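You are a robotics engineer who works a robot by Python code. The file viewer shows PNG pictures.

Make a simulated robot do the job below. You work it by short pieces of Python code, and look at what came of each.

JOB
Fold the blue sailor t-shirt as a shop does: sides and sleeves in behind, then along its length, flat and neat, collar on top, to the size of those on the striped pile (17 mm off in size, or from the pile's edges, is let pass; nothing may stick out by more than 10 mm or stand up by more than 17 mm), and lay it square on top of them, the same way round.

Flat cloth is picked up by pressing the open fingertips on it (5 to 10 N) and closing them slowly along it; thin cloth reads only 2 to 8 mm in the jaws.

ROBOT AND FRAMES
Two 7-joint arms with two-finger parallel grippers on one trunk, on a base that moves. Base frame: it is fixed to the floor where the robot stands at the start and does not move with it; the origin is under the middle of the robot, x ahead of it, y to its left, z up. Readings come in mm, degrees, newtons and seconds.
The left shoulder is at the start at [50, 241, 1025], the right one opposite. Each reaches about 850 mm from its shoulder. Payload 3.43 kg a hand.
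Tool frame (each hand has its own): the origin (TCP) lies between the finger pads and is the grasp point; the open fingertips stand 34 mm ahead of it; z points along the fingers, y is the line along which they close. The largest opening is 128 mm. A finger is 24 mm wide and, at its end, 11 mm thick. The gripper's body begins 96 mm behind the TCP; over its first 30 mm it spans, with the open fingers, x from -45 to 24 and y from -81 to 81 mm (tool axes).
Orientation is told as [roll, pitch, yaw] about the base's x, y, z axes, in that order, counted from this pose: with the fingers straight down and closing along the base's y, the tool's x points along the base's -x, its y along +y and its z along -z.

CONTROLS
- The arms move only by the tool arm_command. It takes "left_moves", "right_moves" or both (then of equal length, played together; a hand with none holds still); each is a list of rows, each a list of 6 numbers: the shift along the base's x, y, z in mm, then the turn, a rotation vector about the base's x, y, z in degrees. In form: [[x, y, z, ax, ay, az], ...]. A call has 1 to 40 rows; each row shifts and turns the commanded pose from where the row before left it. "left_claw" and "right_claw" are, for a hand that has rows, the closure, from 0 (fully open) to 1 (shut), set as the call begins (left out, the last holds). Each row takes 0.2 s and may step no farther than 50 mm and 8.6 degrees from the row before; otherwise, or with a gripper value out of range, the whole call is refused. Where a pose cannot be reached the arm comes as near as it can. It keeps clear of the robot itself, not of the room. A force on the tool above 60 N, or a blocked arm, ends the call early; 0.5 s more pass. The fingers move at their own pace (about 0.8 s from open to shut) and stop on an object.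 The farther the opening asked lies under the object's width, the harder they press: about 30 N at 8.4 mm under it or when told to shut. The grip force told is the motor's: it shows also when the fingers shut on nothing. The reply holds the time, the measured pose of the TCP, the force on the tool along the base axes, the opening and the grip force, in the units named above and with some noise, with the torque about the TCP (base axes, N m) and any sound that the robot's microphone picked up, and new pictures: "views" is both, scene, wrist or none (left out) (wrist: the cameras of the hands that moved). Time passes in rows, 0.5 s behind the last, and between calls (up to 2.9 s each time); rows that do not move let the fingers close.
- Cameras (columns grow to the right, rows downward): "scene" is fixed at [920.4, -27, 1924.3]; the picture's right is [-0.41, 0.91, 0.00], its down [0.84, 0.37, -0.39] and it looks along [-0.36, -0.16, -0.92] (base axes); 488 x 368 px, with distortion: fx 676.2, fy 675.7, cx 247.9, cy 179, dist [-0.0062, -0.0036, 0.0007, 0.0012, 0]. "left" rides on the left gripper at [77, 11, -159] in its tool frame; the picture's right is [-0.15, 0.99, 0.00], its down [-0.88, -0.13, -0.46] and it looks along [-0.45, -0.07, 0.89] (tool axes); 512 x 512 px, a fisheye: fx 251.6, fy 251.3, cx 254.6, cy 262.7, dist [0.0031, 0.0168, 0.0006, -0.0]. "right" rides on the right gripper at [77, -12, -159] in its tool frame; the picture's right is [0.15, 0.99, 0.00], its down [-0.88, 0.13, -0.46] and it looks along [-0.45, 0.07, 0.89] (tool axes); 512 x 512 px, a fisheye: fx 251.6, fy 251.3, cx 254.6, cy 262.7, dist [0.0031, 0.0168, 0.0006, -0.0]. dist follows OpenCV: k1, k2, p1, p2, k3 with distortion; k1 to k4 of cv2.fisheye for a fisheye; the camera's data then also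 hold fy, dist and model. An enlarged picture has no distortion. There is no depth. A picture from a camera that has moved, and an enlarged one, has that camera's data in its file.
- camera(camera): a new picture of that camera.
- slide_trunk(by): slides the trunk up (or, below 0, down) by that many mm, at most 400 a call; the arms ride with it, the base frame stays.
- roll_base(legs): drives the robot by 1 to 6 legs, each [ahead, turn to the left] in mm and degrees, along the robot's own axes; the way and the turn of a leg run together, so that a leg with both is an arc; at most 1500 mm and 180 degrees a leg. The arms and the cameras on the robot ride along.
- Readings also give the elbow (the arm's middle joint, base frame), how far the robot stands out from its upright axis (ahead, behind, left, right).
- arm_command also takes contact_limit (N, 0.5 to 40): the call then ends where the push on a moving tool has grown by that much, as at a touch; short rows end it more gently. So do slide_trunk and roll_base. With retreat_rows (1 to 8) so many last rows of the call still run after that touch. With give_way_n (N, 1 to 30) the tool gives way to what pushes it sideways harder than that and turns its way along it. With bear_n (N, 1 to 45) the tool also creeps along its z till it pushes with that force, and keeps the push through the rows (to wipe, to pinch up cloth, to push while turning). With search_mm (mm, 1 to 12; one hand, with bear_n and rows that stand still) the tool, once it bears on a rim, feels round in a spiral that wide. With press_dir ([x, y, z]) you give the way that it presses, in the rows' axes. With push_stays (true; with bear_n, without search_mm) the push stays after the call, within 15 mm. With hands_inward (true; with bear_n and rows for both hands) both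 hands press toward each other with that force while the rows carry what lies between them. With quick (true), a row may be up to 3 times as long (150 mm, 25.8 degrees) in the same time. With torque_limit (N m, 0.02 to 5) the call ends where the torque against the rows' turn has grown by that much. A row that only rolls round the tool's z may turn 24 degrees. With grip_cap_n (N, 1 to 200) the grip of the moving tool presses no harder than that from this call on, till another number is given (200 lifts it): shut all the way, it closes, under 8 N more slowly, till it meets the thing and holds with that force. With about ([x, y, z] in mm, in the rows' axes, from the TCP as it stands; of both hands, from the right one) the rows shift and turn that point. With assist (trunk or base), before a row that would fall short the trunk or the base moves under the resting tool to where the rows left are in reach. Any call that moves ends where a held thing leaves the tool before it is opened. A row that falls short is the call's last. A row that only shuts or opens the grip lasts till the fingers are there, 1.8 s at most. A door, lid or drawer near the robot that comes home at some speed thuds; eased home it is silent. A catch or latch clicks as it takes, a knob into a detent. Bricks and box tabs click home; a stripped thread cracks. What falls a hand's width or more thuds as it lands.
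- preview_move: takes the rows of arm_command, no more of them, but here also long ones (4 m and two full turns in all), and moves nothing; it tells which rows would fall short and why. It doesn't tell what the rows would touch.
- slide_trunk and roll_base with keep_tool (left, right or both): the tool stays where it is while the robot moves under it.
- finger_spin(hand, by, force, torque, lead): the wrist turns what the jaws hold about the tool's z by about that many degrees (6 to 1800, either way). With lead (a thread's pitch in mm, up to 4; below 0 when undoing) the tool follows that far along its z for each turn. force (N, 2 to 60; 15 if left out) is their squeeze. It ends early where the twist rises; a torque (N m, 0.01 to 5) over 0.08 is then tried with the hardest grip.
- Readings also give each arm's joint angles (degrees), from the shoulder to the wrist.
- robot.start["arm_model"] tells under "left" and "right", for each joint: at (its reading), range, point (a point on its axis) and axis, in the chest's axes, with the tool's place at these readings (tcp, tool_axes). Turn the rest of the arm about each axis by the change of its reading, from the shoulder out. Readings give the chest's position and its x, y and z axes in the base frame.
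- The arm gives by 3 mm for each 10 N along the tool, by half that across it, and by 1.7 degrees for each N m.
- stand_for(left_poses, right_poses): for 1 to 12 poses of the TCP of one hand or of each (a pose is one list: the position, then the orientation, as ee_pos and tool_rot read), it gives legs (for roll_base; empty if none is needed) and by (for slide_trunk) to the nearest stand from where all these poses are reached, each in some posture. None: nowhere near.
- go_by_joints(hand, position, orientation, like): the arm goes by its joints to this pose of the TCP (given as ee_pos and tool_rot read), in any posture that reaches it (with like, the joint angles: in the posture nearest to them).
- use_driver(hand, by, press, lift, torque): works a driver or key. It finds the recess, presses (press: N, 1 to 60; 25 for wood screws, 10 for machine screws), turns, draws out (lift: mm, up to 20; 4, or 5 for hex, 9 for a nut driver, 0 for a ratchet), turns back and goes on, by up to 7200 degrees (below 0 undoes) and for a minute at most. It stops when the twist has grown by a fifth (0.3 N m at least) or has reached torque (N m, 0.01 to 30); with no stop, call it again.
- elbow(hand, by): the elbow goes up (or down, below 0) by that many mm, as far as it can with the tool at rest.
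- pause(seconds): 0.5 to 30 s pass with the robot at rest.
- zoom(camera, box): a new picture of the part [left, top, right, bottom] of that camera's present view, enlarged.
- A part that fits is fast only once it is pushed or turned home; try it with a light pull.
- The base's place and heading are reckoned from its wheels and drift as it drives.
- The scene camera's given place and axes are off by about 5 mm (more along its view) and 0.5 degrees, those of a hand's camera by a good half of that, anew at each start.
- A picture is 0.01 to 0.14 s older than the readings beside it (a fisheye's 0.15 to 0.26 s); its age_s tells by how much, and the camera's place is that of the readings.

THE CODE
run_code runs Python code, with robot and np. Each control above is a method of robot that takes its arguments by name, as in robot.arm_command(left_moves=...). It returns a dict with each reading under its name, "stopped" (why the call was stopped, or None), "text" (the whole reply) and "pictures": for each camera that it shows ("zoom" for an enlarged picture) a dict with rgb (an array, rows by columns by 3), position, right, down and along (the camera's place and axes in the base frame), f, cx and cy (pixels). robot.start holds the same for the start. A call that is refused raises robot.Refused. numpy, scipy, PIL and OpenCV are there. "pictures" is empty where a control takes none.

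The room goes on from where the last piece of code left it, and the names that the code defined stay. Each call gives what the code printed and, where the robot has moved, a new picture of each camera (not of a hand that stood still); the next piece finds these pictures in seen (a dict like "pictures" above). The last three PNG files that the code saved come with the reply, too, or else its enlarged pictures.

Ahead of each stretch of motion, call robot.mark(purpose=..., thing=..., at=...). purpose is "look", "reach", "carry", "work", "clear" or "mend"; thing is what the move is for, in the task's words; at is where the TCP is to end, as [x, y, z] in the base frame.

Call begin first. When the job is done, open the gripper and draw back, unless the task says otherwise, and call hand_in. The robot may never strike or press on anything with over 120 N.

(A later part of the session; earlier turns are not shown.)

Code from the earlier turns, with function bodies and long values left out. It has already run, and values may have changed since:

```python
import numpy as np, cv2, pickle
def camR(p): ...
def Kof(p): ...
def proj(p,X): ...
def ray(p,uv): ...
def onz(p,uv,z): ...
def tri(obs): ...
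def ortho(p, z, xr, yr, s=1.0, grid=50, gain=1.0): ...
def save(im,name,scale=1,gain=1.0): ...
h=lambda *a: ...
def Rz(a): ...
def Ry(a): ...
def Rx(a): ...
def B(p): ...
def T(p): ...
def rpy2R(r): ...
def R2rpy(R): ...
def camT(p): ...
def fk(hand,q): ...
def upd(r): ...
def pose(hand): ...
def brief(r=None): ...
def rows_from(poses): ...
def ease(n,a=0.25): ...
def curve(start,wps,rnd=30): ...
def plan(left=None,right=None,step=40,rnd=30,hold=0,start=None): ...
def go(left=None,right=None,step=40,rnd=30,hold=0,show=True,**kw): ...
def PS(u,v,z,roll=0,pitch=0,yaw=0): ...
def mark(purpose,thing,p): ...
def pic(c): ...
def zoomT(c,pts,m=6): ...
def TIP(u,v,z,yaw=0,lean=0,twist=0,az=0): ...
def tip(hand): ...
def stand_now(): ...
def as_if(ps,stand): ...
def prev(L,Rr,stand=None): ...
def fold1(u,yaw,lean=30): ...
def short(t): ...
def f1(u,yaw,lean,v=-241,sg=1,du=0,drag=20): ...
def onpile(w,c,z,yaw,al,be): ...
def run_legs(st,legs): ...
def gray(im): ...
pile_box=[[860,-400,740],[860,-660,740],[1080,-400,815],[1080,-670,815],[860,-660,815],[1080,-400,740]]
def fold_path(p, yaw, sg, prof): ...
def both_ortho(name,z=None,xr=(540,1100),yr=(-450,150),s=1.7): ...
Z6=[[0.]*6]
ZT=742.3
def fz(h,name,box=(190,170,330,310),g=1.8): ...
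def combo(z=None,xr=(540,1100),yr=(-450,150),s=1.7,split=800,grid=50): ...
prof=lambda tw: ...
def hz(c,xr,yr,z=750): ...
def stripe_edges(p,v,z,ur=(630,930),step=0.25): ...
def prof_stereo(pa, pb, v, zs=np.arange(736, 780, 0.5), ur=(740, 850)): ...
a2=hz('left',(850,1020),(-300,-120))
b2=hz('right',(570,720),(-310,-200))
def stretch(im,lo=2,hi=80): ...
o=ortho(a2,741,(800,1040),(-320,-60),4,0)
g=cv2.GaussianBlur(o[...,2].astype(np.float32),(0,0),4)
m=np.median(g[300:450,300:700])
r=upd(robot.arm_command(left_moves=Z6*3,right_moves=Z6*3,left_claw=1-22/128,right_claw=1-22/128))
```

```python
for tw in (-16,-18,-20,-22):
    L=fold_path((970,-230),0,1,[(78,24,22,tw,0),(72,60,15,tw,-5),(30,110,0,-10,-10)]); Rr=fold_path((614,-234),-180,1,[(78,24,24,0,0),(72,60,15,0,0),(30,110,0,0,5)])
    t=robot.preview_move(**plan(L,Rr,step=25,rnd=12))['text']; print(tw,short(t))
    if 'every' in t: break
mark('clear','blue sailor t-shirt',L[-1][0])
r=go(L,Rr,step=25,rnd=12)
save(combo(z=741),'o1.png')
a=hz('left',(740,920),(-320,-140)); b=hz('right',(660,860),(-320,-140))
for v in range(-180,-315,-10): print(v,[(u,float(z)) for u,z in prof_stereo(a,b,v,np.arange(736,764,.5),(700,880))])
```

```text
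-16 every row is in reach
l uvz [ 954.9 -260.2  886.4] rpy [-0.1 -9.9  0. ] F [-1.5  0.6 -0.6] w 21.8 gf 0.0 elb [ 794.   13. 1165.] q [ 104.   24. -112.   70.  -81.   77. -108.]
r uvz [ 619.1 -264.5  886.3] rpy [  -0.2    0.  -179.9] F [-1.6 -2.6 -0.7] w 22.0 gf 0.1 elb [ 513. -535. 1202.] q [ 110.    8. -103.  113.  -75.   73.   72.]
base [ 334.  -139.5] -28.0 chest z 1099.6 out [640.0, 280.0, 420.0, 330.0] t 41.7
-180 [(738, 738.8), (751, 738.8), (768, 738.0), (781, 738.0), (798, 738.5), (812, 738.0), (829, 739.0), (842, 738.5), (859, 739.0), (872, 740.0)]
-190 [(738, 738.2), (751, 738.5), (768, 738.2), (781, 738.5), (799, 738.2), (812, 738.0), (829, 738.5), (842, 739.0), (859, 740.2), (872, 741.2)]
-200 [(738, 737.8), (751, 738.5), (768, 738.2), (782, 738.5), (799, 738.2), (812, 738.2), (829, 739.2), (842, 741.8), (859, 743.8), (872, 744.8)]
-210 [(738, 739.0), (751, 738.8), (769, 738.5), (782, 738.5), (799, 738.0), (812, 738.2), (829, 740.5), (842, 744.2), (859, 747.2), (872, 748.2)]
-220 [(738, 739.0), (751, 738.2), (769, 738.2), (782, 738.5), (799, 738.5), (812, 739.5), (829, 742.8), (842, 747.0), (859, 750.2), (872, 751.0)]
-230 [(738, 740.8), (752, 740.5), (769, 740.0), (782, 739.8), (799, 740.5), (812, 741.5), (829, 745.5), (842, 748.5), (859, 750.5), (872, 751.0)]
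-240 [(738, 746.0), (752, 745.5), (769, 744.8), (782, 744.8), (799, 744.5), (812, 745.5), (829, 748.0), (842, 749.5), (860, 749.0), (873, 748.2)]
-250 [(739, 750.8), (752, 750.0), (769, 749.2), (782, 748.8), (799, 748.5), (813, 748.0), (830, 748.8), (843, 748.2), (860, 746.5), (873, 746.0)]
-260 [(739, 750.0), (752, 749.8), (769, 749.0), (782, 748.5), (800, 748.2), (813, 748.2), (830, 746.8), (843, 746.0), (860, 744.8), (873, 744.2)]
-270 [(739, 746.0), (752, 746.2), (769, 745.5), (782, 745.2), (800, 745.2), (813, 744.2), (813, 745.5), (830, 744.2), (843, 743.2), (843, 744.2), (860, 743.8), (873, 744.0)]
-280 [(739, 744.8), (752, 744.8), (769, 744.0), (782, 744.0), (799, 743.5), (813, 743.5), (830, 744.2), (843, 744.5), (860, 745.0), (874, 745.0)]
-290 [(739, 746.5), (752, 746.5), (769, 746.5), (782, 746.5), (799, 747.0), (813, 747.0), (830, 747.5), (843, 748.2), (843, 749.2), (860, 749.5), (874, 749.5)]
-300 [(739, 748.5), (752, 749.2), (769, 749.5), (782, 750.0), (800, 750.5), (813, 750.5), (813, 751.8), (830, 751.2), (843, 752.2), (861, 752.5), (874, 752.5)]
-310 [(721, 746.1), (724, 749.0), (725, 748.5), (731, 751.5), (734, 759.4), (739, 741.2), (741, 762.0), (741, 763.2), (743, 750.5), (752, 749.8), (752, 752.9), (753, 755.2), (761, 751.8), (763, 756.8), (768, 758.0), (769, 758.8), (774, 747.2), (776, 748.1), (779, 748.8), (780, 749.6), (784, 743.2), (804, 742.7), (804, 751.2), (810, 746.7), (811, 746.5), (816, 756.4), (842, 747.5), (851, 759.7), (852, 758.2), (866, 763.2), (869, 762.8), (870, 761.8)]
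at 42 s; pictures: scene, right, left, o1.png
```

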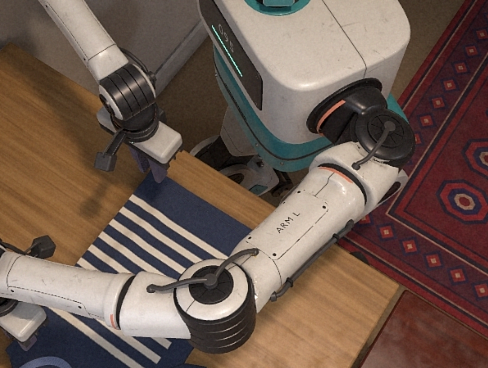

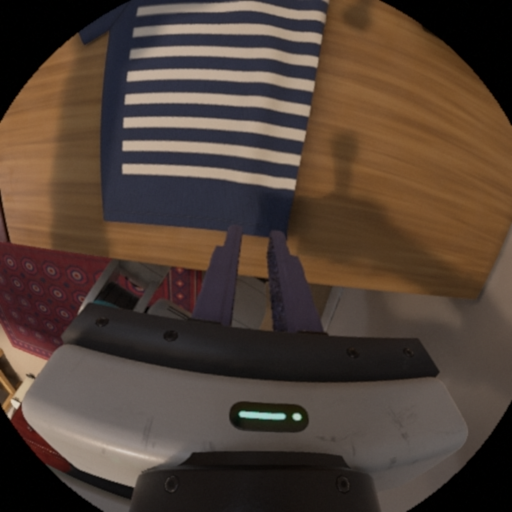

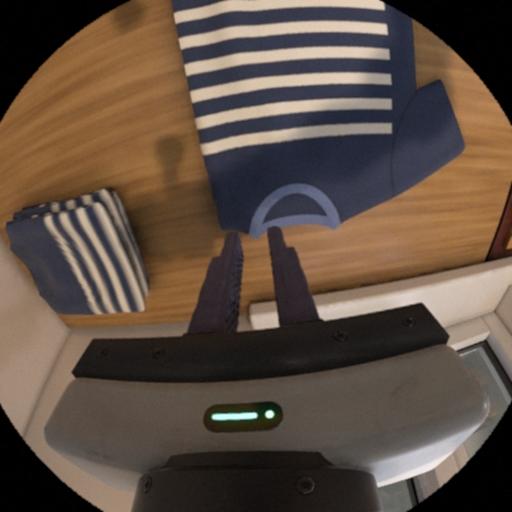

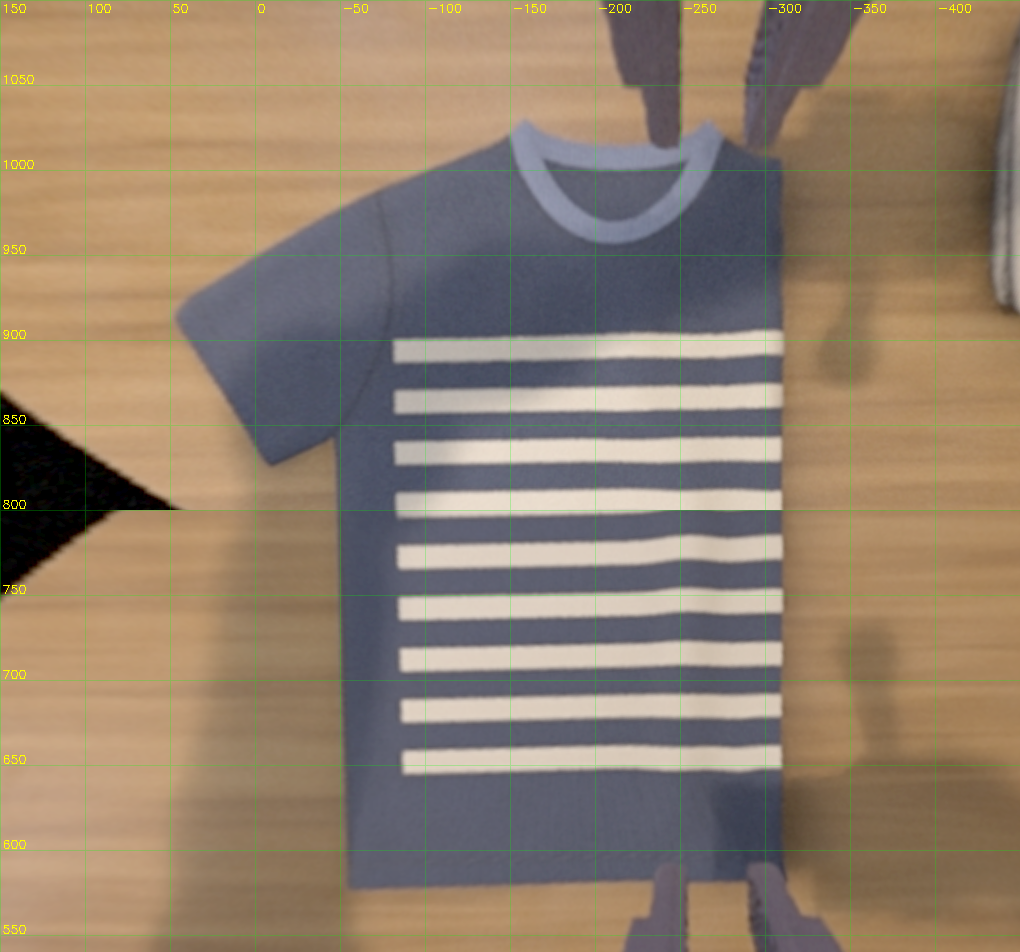

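```python
aL=hz('left',(840,930),(-320,-100)); bR=hz('right',(780,905),(-320,-100)); cS=hz('scene',(800,920),(-320,-100))
print(aL['position'],bR['position'],cS['position'])
for v in range(-100,-305,-10):
    print(v,[(u,float(z)) for u,z in prof_stereo(aL,bR,v,np.arange(735,760,.5),(820,912))],[round(float(e[0]),1) for e in stripe_edges(aL,v,738,(850,915),0.1)])
a3=hz('left',(800,1030),(-320,-60))
o=ortho(a3,741,(800,1040),(-320,-60),4,0); g=cv2.GaussianBlur(o[...,2].astype(np.float32),(0,0),4); m=np.median(g[300:450,300:700])
save(np.clip((g/m-0.75)/0.6*255,0,255).astype(np.uint8),'o1.png')
save(bR['rgb'],'zr.png',2,gain=1.8)
```

```text
[ 852.11245709 -248.49736513 1030.1       ] [ 696.0711474  -254.21047923 1044.9       ] [ 911.3367095   131.64559209 1924.3       ]
-100 [(827, 738.2), (841, 738.2), (858, 739.0), (871, 738.5), (888, 738.8), (901, 739.0)] [857.8, 871.4, 888.4, 901.5]
-110 [(827, 738.5), (841, 737.8), (858, 738.8), (871, 738.8), (888, 739.0), (901, 739.0)] [858.2, 871.4, 888.6, 901.8]
-120 [(827, 738.5), (841, 738.2), (858, 739.0), (871, 738.5), (889, 738.8), (901, 738.8)] [858.0, 871.6, 888.7, 901.8]
-130 [(828, 738.2), (842, 738.5), (858, 738.5), (871, 738.8), (889, 738.2), (902, 738.8)] [858.2, 871.7, 888.9, 902.2]
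-140 [(828, 738.5), (842, 738.5), (858, 738.8), (872, 738.8), (889, 738.8), (902, 739.0)] [858.4, 872.0, 889.3, 902.3]
-150 [(828, 738.0), (842, 738.5), (858, 738.8), (872, 738.5), (889, 739.0), (902, 740.5)] [858.5, 872.1, 889.3, 902.5]
-160 [(828, 738.2), (842, 738.2), (859, 738.5), (871, 739.0), (890, 739.2), (902, 741.2)] [858.6, 871.9, 889.7, 902.7]
-170 [(828, 738.2), (842, 738.2), (859, 738.8), (872, 738.8), (890, 740.5), (902, 742.8)] [858.8, 872.3, 890.0, 902.6]
-180 [(829, 738.5), (842, 738.5), (859, 739.0), (872, 739.8), (890, 742.0), (901, 744.2)] [859.0, 872.5, 890.5, 902.5]
-190 [(829, 738.5), (842, 739.0), (859, 740.5), (872, 741.2), (890, 743.5), (901, 744.8)] [859.1, 872.6, 890.9, 902.7]
-200 [(829, 739.5), (842, 742.0), (859, 743.8), (872, 744.8), (890, 745.8), (902, 746.0)] [859.1, 872.6, 890.7, 903.1]
-210 [(829, 740.5), (842, 744.2), (859, 747.5), (872, 748.2), (890, 748.5), (902, 748.8)] [859.1, 872.9, 891.0, 904.1]
-220 [(829, 742.8), (842, 747.0), (859, 750.0), (872, 751.0), (889, 751.2), (902, 751.5)] [859.1, 873.2, 891.3, 904.7]
-230 [(829, 745.8), (842, 748.5), (859, 750.5), (872, 750.8), (889, 751.8), (902, 751.5)] [859.4, 873.4, 891.2, 905.0]
-240 [(829, 748.0), (843, 749.2), (860, 749.0), (873, 748.5), (889, 749.5), (902, 749.5)] [859.8, 873.5, 890.9, 904.6]
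-250 [(830, 748.5), (843, 748.5), (860, 746.2), (873, 746.5), (890, 747.2), (902, 747.5)] [860.3, 873.3, 890.8, 904.3]
-260 [(830, 746.8), (843, 746.0), (860, 744.8), (873, 744.2), (890, 745.2), (903, 745.2)] [860.2, 873.5, 890.7, 904.3]
-270 [(830, 744.5), (843, 744.0), (860, 743.5), (873, 744.0), (890, 744.8), (903, 744.5)] [860.1, 873.7, 891.1, 904.0]
-280 [(830, 744.2), (843, 744.5), (860, 745.0), (874, 745.0), (890, 745.5), (904, 744.8)] [860.4, 874.0, 891.5, 904.7]
-290 [(830, 747.5), (843, 748.2), (843, 749.2), (860, 749.8), (874, 749.5), (891, 749.8), (904, 748.5)] [860.7, 874.5, 892.3, 905.7]
-300 [(830, 751.2), (843, 752.0), (860, 752.8), (874, 752.5), (891, 753.5), (904, 753.2)] [861.1, 874.9, 893.1, 906.5]
at 42 s; pictures: o1.png, zr.png
```

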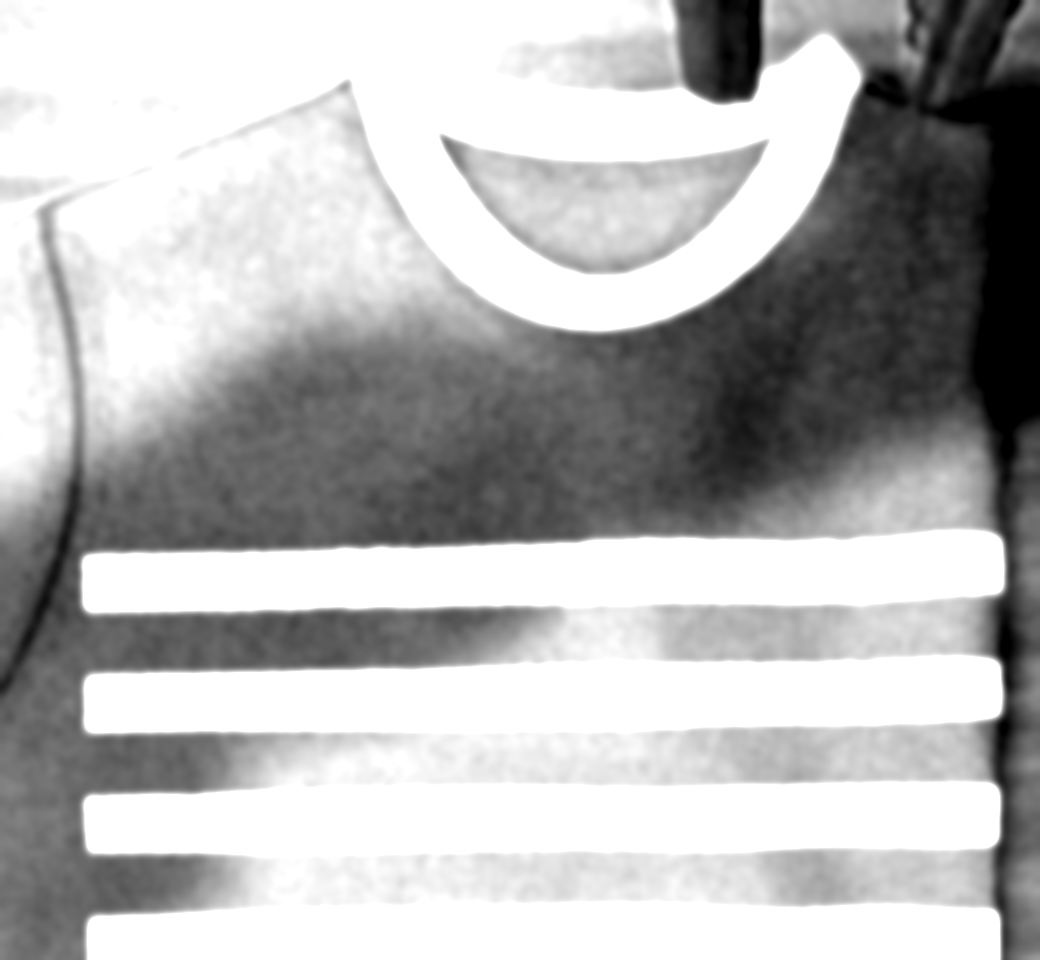

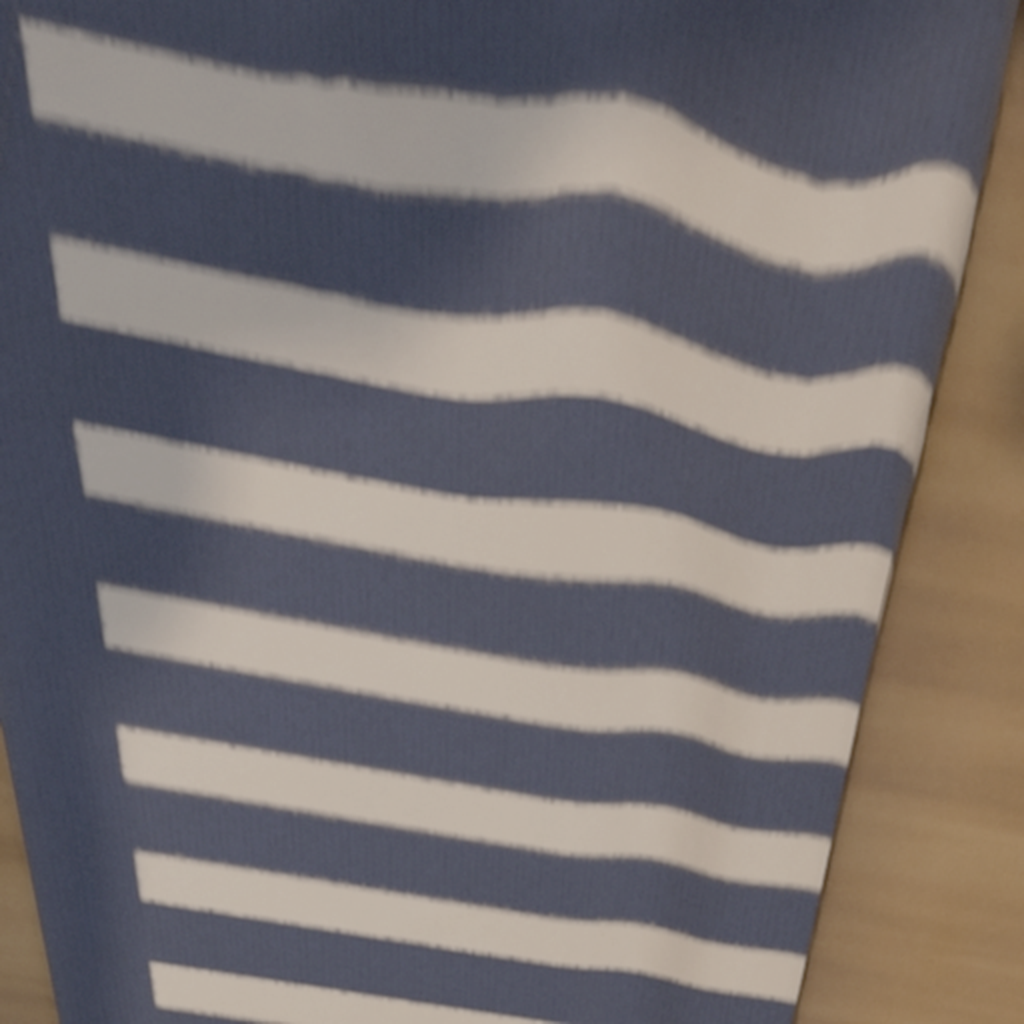

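```python
far2=(972,-123); near2=(613,-127)
def pr2(le0,le1,tw=0): return [(0,20,0,0,0),(0,0,0,0,0),(-50,85,le0*.3,0,0),(-168,163,le0,tw,0),(-70,70,(le0+le1)/2,0,0),(12,10,le1,0,0),(35,24,le1,0,0),(20,110,0,0,0)]
s_=stand_now()
for hd in (-28,-20,-12,-5):
  for le0,le1 in ((10,0),(15,10),(20,20)):
    st=(s_[0],s_[1],hd,s_[3])
    L=fold_path(far2,0,-1,pr2(20,20,-5)); Rr=fold_path(near2,-180,-1,pr2(le0,le1))
    print(hd,le0,le1,short(prev(L,Rr,st)))
```

```text
-28 10 0 r[7, 8] the arm would meet the robot's b 26.0mm 0.0d
-28 15 10 r[6, 7, 8] the arm would meet the robot's b 67.0mm 2.0d
-28 20 20 r[5, 6, 7, 8] the arm would meet the robot's b 11.0mm 0.0d
-20 10 0 every row is in reach
-20 15 10 r[6, 7, 8] the arm would meet the robot's b 10.0mm 0.0d
-20 20 20 r[6, 7, 8] the arm would meet the robot's b 68.0mm 0.0d
-12 10 0 every row is in reach
-12 15 10 every row is in reach
-12 20 20 r[6, 7] the arm would meet the robot's b 23.0mm 0.0d
-5 10 0 l[3, 4] joint 4 at its end (1 is at the  13.0mm 1.0d
-5 15 10 l[3, 4] joint 4 at its end (1 is at the  13.0mm 1.0d
-5 20 20 l[3, 4] joint 4 at its end (1 is at the  13.0mm 1.0d
at 42 s; pictures: scene
```

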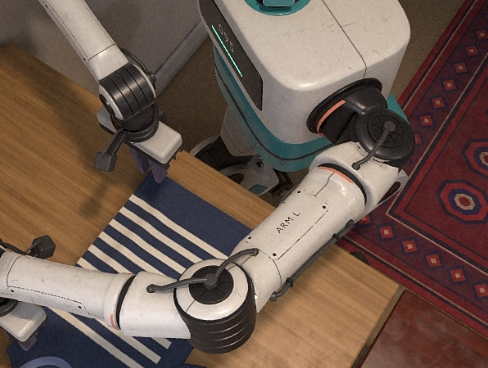

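```python
mark('reach','blue sailor t-shirt, left fold line',TIP(*far2,ZT+14,0)[0])
r=upd(robot.roll_base(legs=[[0,15.5]])); brief(r)
save(combo(z=739),'o1.png')
```

```text
l uvz [964.8 -95.  886.4] rpy [ 0.  -9.9 15.1] F [-1.3  0.5  0.4] w 21.8 gf 0.0 elb [ 739.  126. 1165.] q [ 104.   24. -112.   70.  -81.   77. -108.]
r uvz [ 642.  -186.1  886.1] rpy [  -0.3    0.  -164.8] F [-0.1 -2.1 -0.2] w 22.0 gf 0.0 elb [ 610. -475. 1202.] q [ 110.    8. -103.  113.  -75.   73.   72.]
base [ 336.4 -138.4] -13.1 chest z 1099.7 out [640.0, 280.0, 420.0, 330.0] t 43.2
at 43 s; pictures: scene, right, left, o1.png
```

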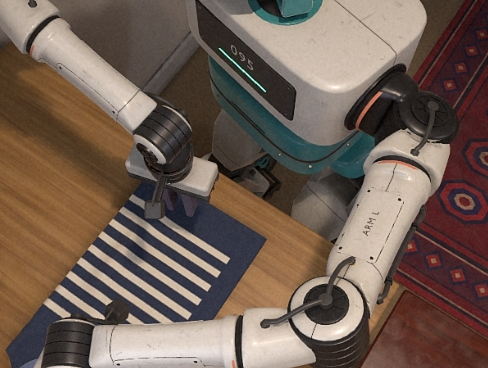

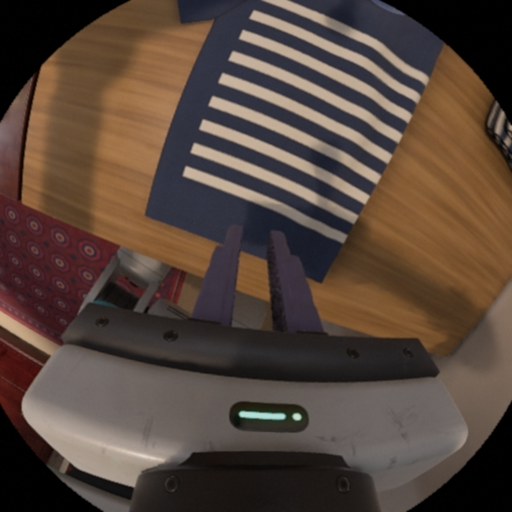

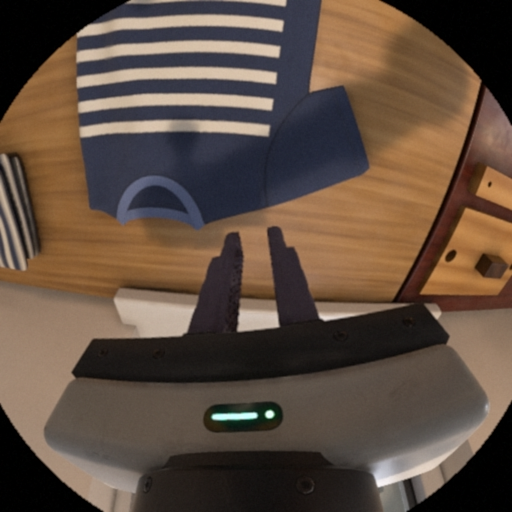

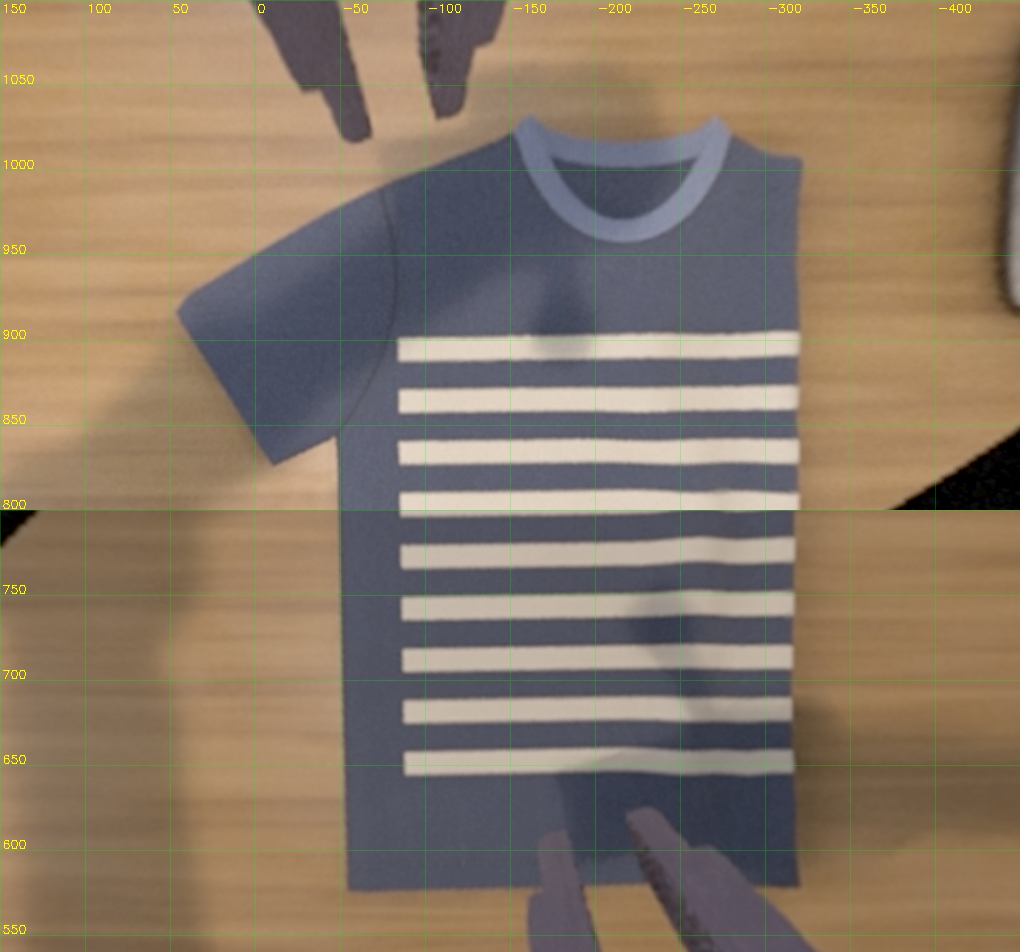

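```python
far2=(974,-128.5); near2=(611,-130.5)
L=fold_path(far2,0,-1,pr2(15,15,-5)); Rr=fold_path(near2,-180,-1,pr2(15,10)); print(short(prev(L,Rr)))
L=[TIP(*far2,ZT+45,0),TIP(*far2,ZT+8,0)]; Rr=[TIP(*near2,ZT+45,-180),TIP(*near2,ZT+8,-180)]
print(robot.preview_move(**plan(L,Rr,step=30))['text'])
mark('reach','blue sailor t-shirt, left fold line',TIP(*far2,ZT,0)[0])
r=go(L,Rr,step=30,left_claw=1-40/128,right_claw=1-40/128)
r=upd(robot.arm_command(left_moves=Z6*6,right_moves=Z6*6,bear_n=7)); brief(r); print(tip('left'),tip('right'))
save(combo(z=741),'o1.png')
```

```text
every row is in reach
every row is in reach
l uvz [ 973.7 -128.8  784.3] rpy [-0.2  0.  -0.1] F [-1.9  0.6  1.1] w 39.8 gf 0.0 elb [ 747.   58. 1087.] q [  89.   11. -108.   43.  -77.   76. -137.]
r uvz [ 610.5 -130.6  783.7] rpy [0.0e+00 1.0e-01 1.8e+02] F [ 0.7 -1.5 -1. ] w 40.0 gf 0.0 elb [ 636. -398. 1154.] q [ 102.   -7. -113.  109.  -86.   63.  100.]
base [ 336.4 -138.4] -13.1 chest z 1099.7 out [670.0, 280.0, 350.0, 300.0] t 44.8
l uvz [ 973.7 -128.5  776.4] rpy [-0.2 -0.2 -0. ] F [-2.3  0.9  5.3] w 39.8 gf 0.3 elb [ 747.   57. 1082.] q [  88.   11. -109.   43.  -77.   76. -137.]
r uvz [ 610.5 -130.4  776.5] rpy [0.0e+00 1.0e-01 1.8e+02] F [-1.3 -1.2  6.6] w 39.8 gf 0.1 elb [ 637. -396. 1150.] q [ 101.   -7. -114.  109.  -87.   63.  100.]
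base [ 336.4 -138.4] -13.1 chest z 1099.7 out [670.0, 280.0, 350.0, 300.0] t 46.4
[ 973.81178645 -128.62606417  742.40041428] [ 610.56589301 -130.37756766  742.50005178]
at 46 s; pictures: scene, right, left, o1.png
```

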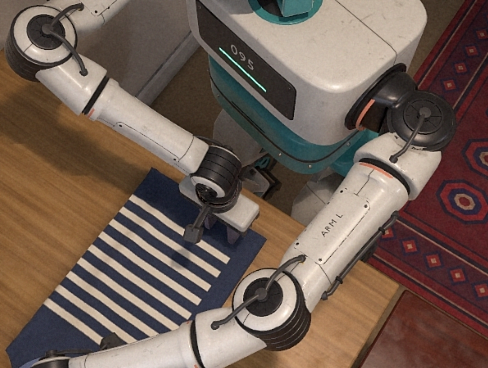

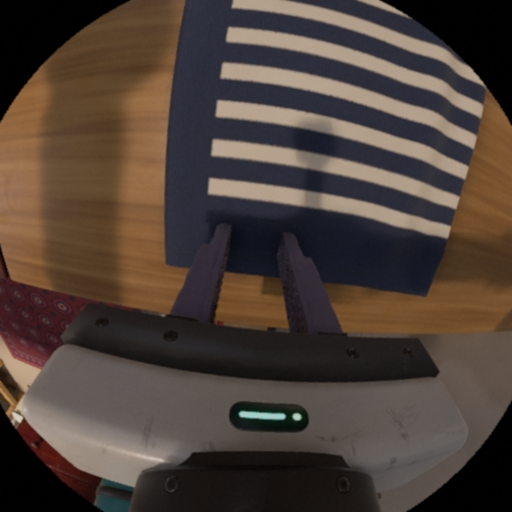

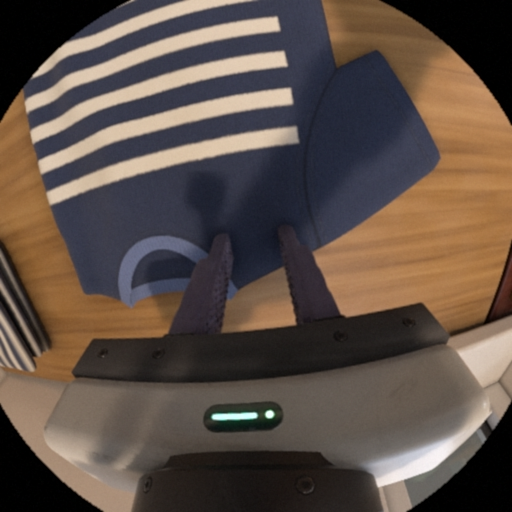

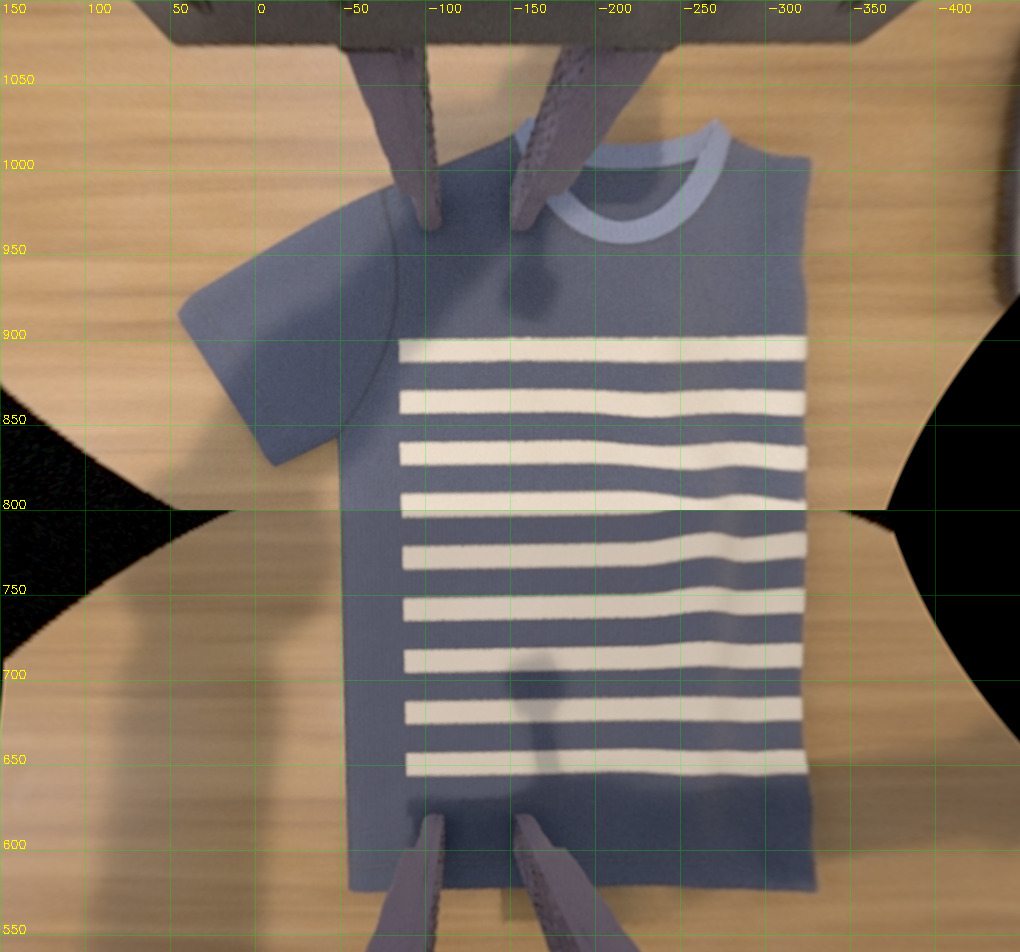

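```python
mark('work','blue sailor t-shirt, pinch the left fold line',TIP(*far2,ZT,0)[0])
pre=(pic('left'),pic('right'))
r=upd(robot.arm_command(left_moves=Z6*8,right_moves=Z6*8,bear_n=7,left_claw=1,right_claw=1,grip_cap_n=7)); brief(r); print(tip('left'),tip('right'))
save(combo(z=741),'o1.png')
```

```text
l uvz [ 973.6 -129.   776.4] rpy [-0.2 -0.4  0.1] F [-1.8  0.6  7.5] w 4.5 gf 9.8 elb [ 747.   57. 1082.] q [  88.   11. -109.   43.  -77.   75. -137.]
r uvz [ 610.9 -129.6  776.5] rpy [ 0.000e+00  1.000e-01 -1.799e+02] F [ 0.6 -0.9  6.9] w 6.2 gf 5.7 elb [ 637. -396. 1149.] q [ 101.   -7. -114.  108.  -87.   63.  100.]
base [ 336.4 -138.4] -13.1 chest z 1099.7 out [670.0, 280.0, 350.0, 300.0] t 50.9
[ 973.81961589 -129.15259019  742.40103569] [ 610.93809722 -129.60192301  742.50005178]
at 51 s; pictures: scene, right, left, o1.png
```

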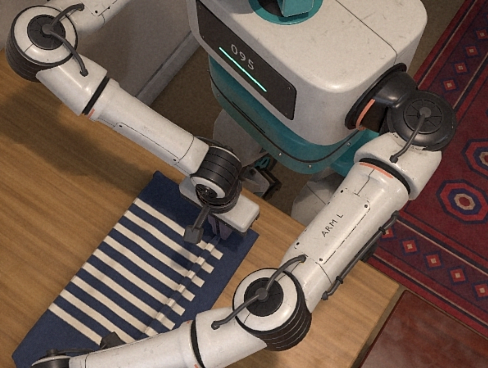

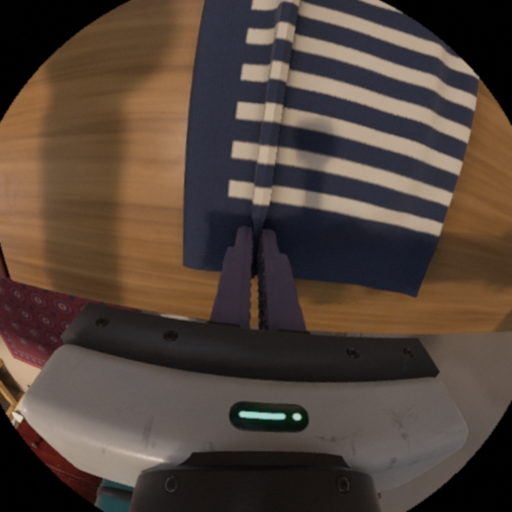

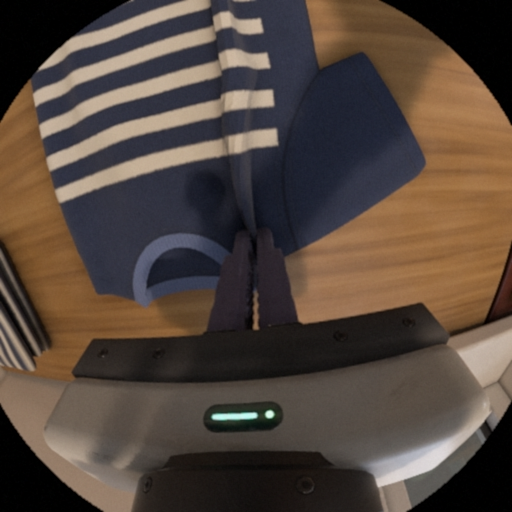

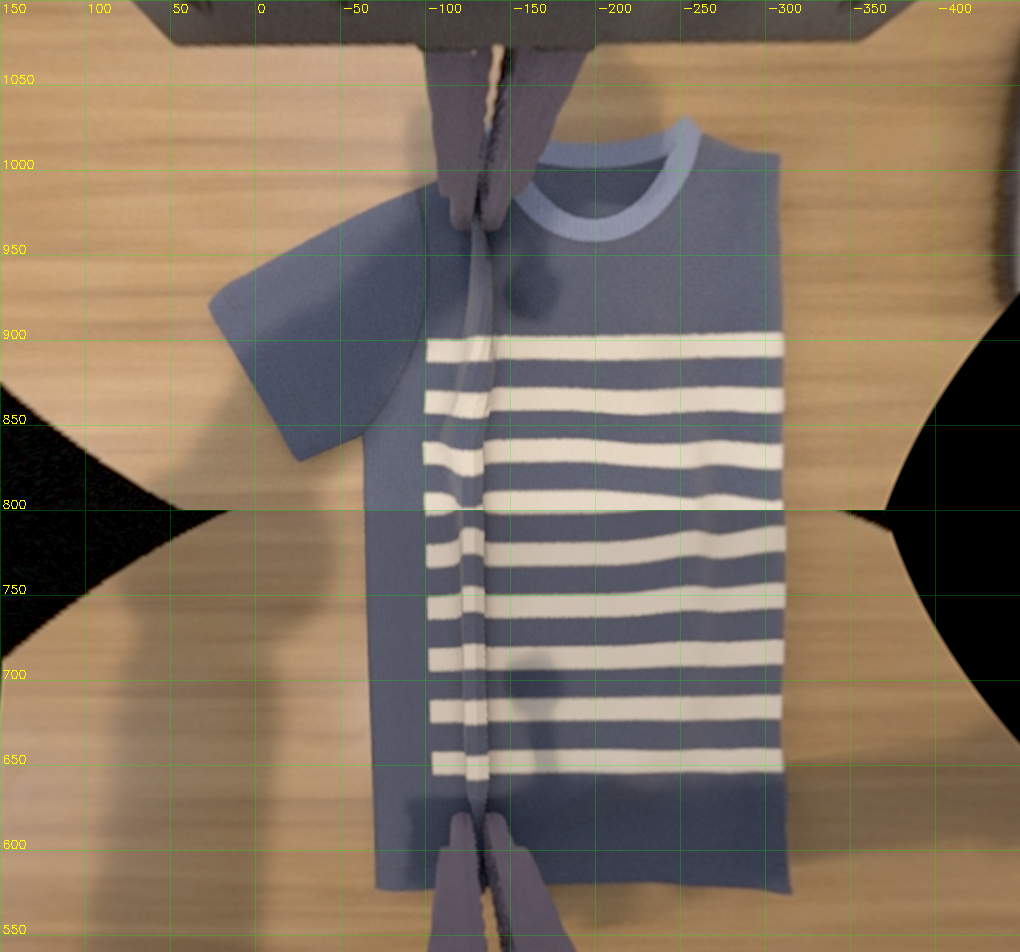

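```python
r=upd(robot.arm_command(left_moves=Z6*2,right_moves=Z6*2,left_claw=1,right_claw=1,grip_cap_n=25))
f2=(973,-129); n2=(612,-129.6)
prof=lambda tw:[(-8,30,1,0,0),(-36,85,5,0,0),(-90,135,11,tw*.5,0),(-158,162,15,tw,0)]
L=fold_path(f2,0,-1,prof(-3)); Rr=fold_path(n2,-180,-1,prof(0))
t=robot.preview_move(**plan(L,Rr,step=20))['text']; print(t); assert 'every' in t
mark('work','blue sailor t-shirt, fold the left side in behind',L[-1][0])
r=go(L,Rr,step=20,hold=2)
print(tip('left'),tip('right'))
zl=fz('left','zl.png',(200,20,420,300),2.0); zr=fz('right','zr.png',(100,0,320,300),2.0)
z=robot.zoom(camera='scene',box=[0,150,220,368]); zs=camT(z['pictures']['zoom']); save(zs['rgb'],'z3.png',2,gain=1.6)
```

```text
every row is in reach
l uvz [ 971.2 -277.5  933.4] rpy [-15.1  -2.8   0.6] F [0.4 2.9 0.2] w 3.8 gf 30.5 elb [ 723.  -31. 1138.] q [  98.   -6.  -97.   24.  -71.   82. -138.]
r uvz [ 611.8 -279.5  933.1] rpy [  15.1   -0.3 -179.9] F [ 2.7  0.1 -1.9] w 3.2 gf 30.3 elb [ 577. -504. 1246.] q [ 120.   15. -103.  121.  -68.   87.   86.]
base [ 336.4 -138.4] -13.1 chest z 1099.7 out [690.0, 280.0, 300.0, 360.0] t 55.1
[ 972.86096854 -286.29995982  900.61312037] [ 611.60423773 -288.33965937  900.27438052]
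at 56 s; pictures: scene, right, left, zl.png, zr.png, z3.png
```

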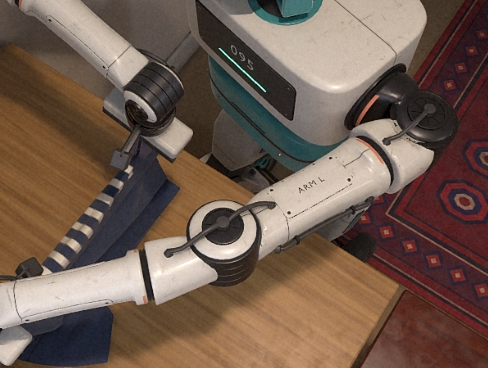

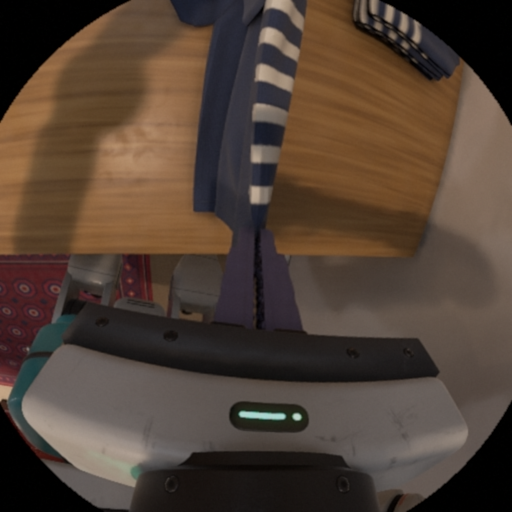

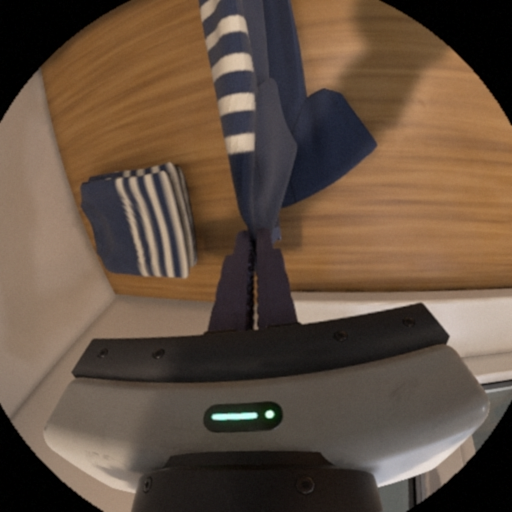

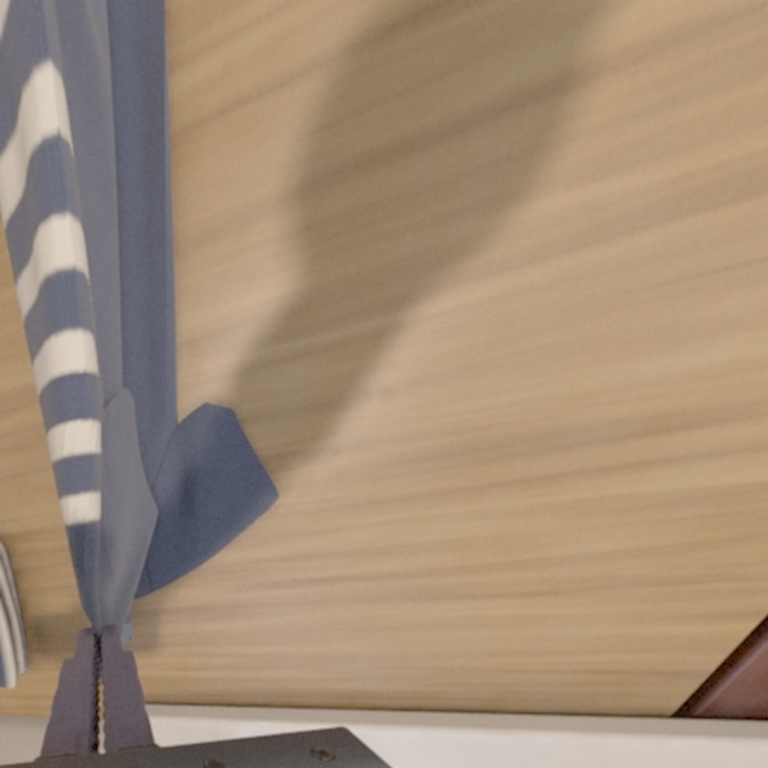

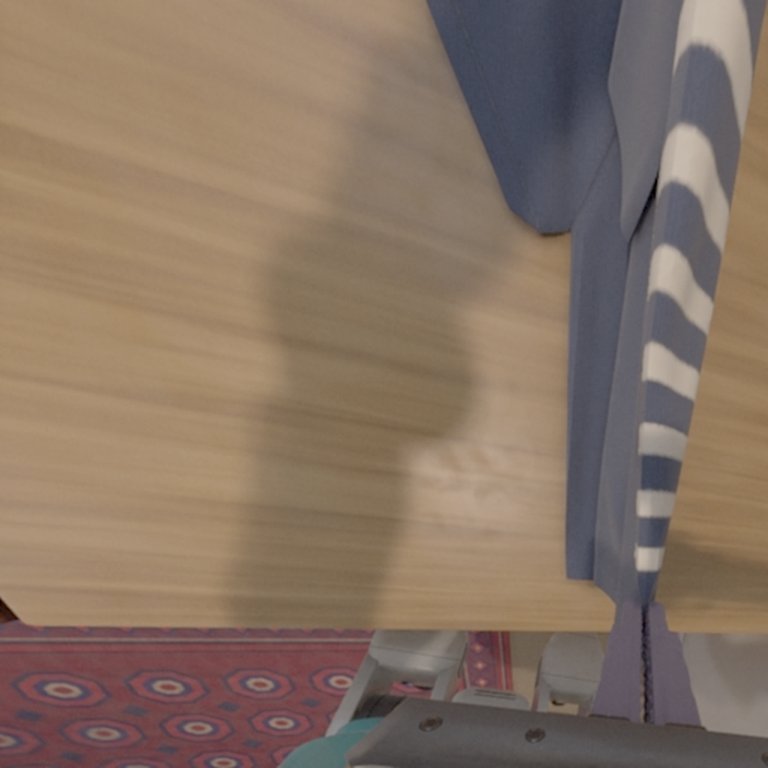

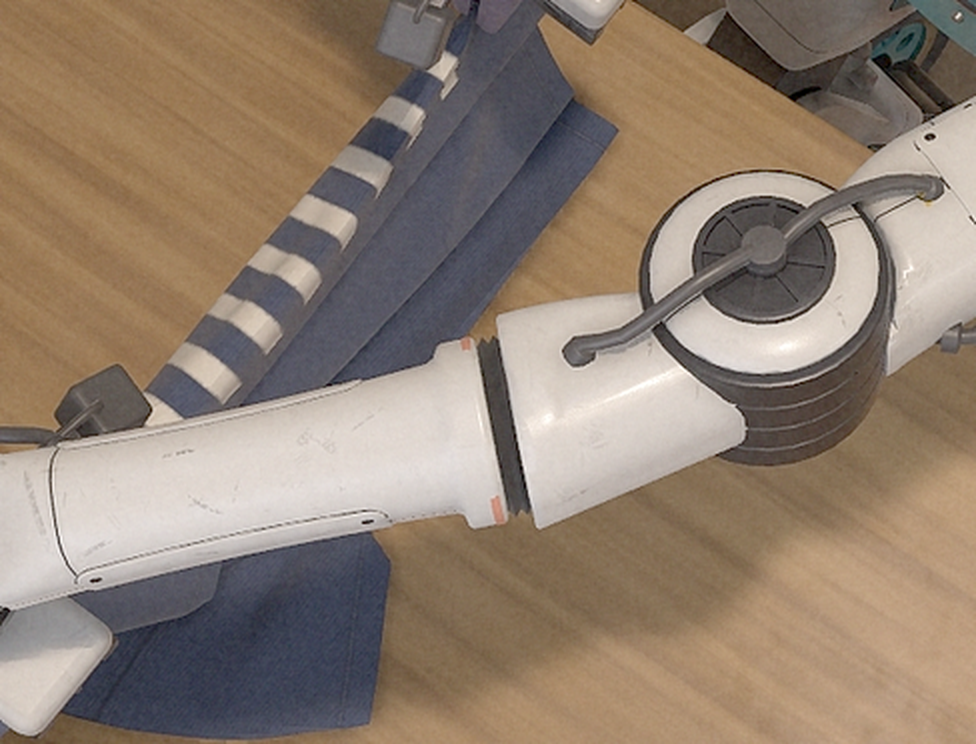

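```python
for n,a,b in [('tip2',(157,512),(608,85)),('cuff2',(125,388),(628,240)),('cuff1',(232,408),(512,210)),('cuff1b',(208,403),(542,235)),('armpit1',(178,425),(571,230))]:
    X,e=tri([(zl,np.array(a)/1.5),(zr,np.array(b)/1.5)]); print(n,X.round(1),e)
print('tip1',onz(zl,np.array([278,493])/1.5,739),'hem flap1',onz(zr,np.array([567,577])/1.5,739))
ZP4=zoomT('left',pile_box); ZP5=zoomT('right',[[870,-430,740],[870,-660,800],[1000,-430,800]])
zl2=fz('left','zl.png',(240,70,380,230),2.2); zr2=fz('right','zr.png',(175,0,285,110),2.2)
save(ortho(ZP4,800,(850,1140),(-700,-370),3,20,gain=1.6),'o2.png')
```

```text
tip2 [ 915.6 -261.7  740.6] [0.3, 0.3]
cuff2 [ 829.  -274.5  792. ] [0.7, 0.7]
cuff1 [ 847.5 -199.1  735.9] [1.8, 1.8]
cuff1b [ 840.8 -218.5  736.9] [2.5, 2.5]
armpit1 [ 850.6 -241.   733.1] [0.6, 0.6]
tip1 [ 914.32258768 -156.62888993  739.        ] hem flap1 [ 586.18687507 -247.62364671  739.        ]
at 56 s; pictures: zl.png, zr.png, o2.png
```

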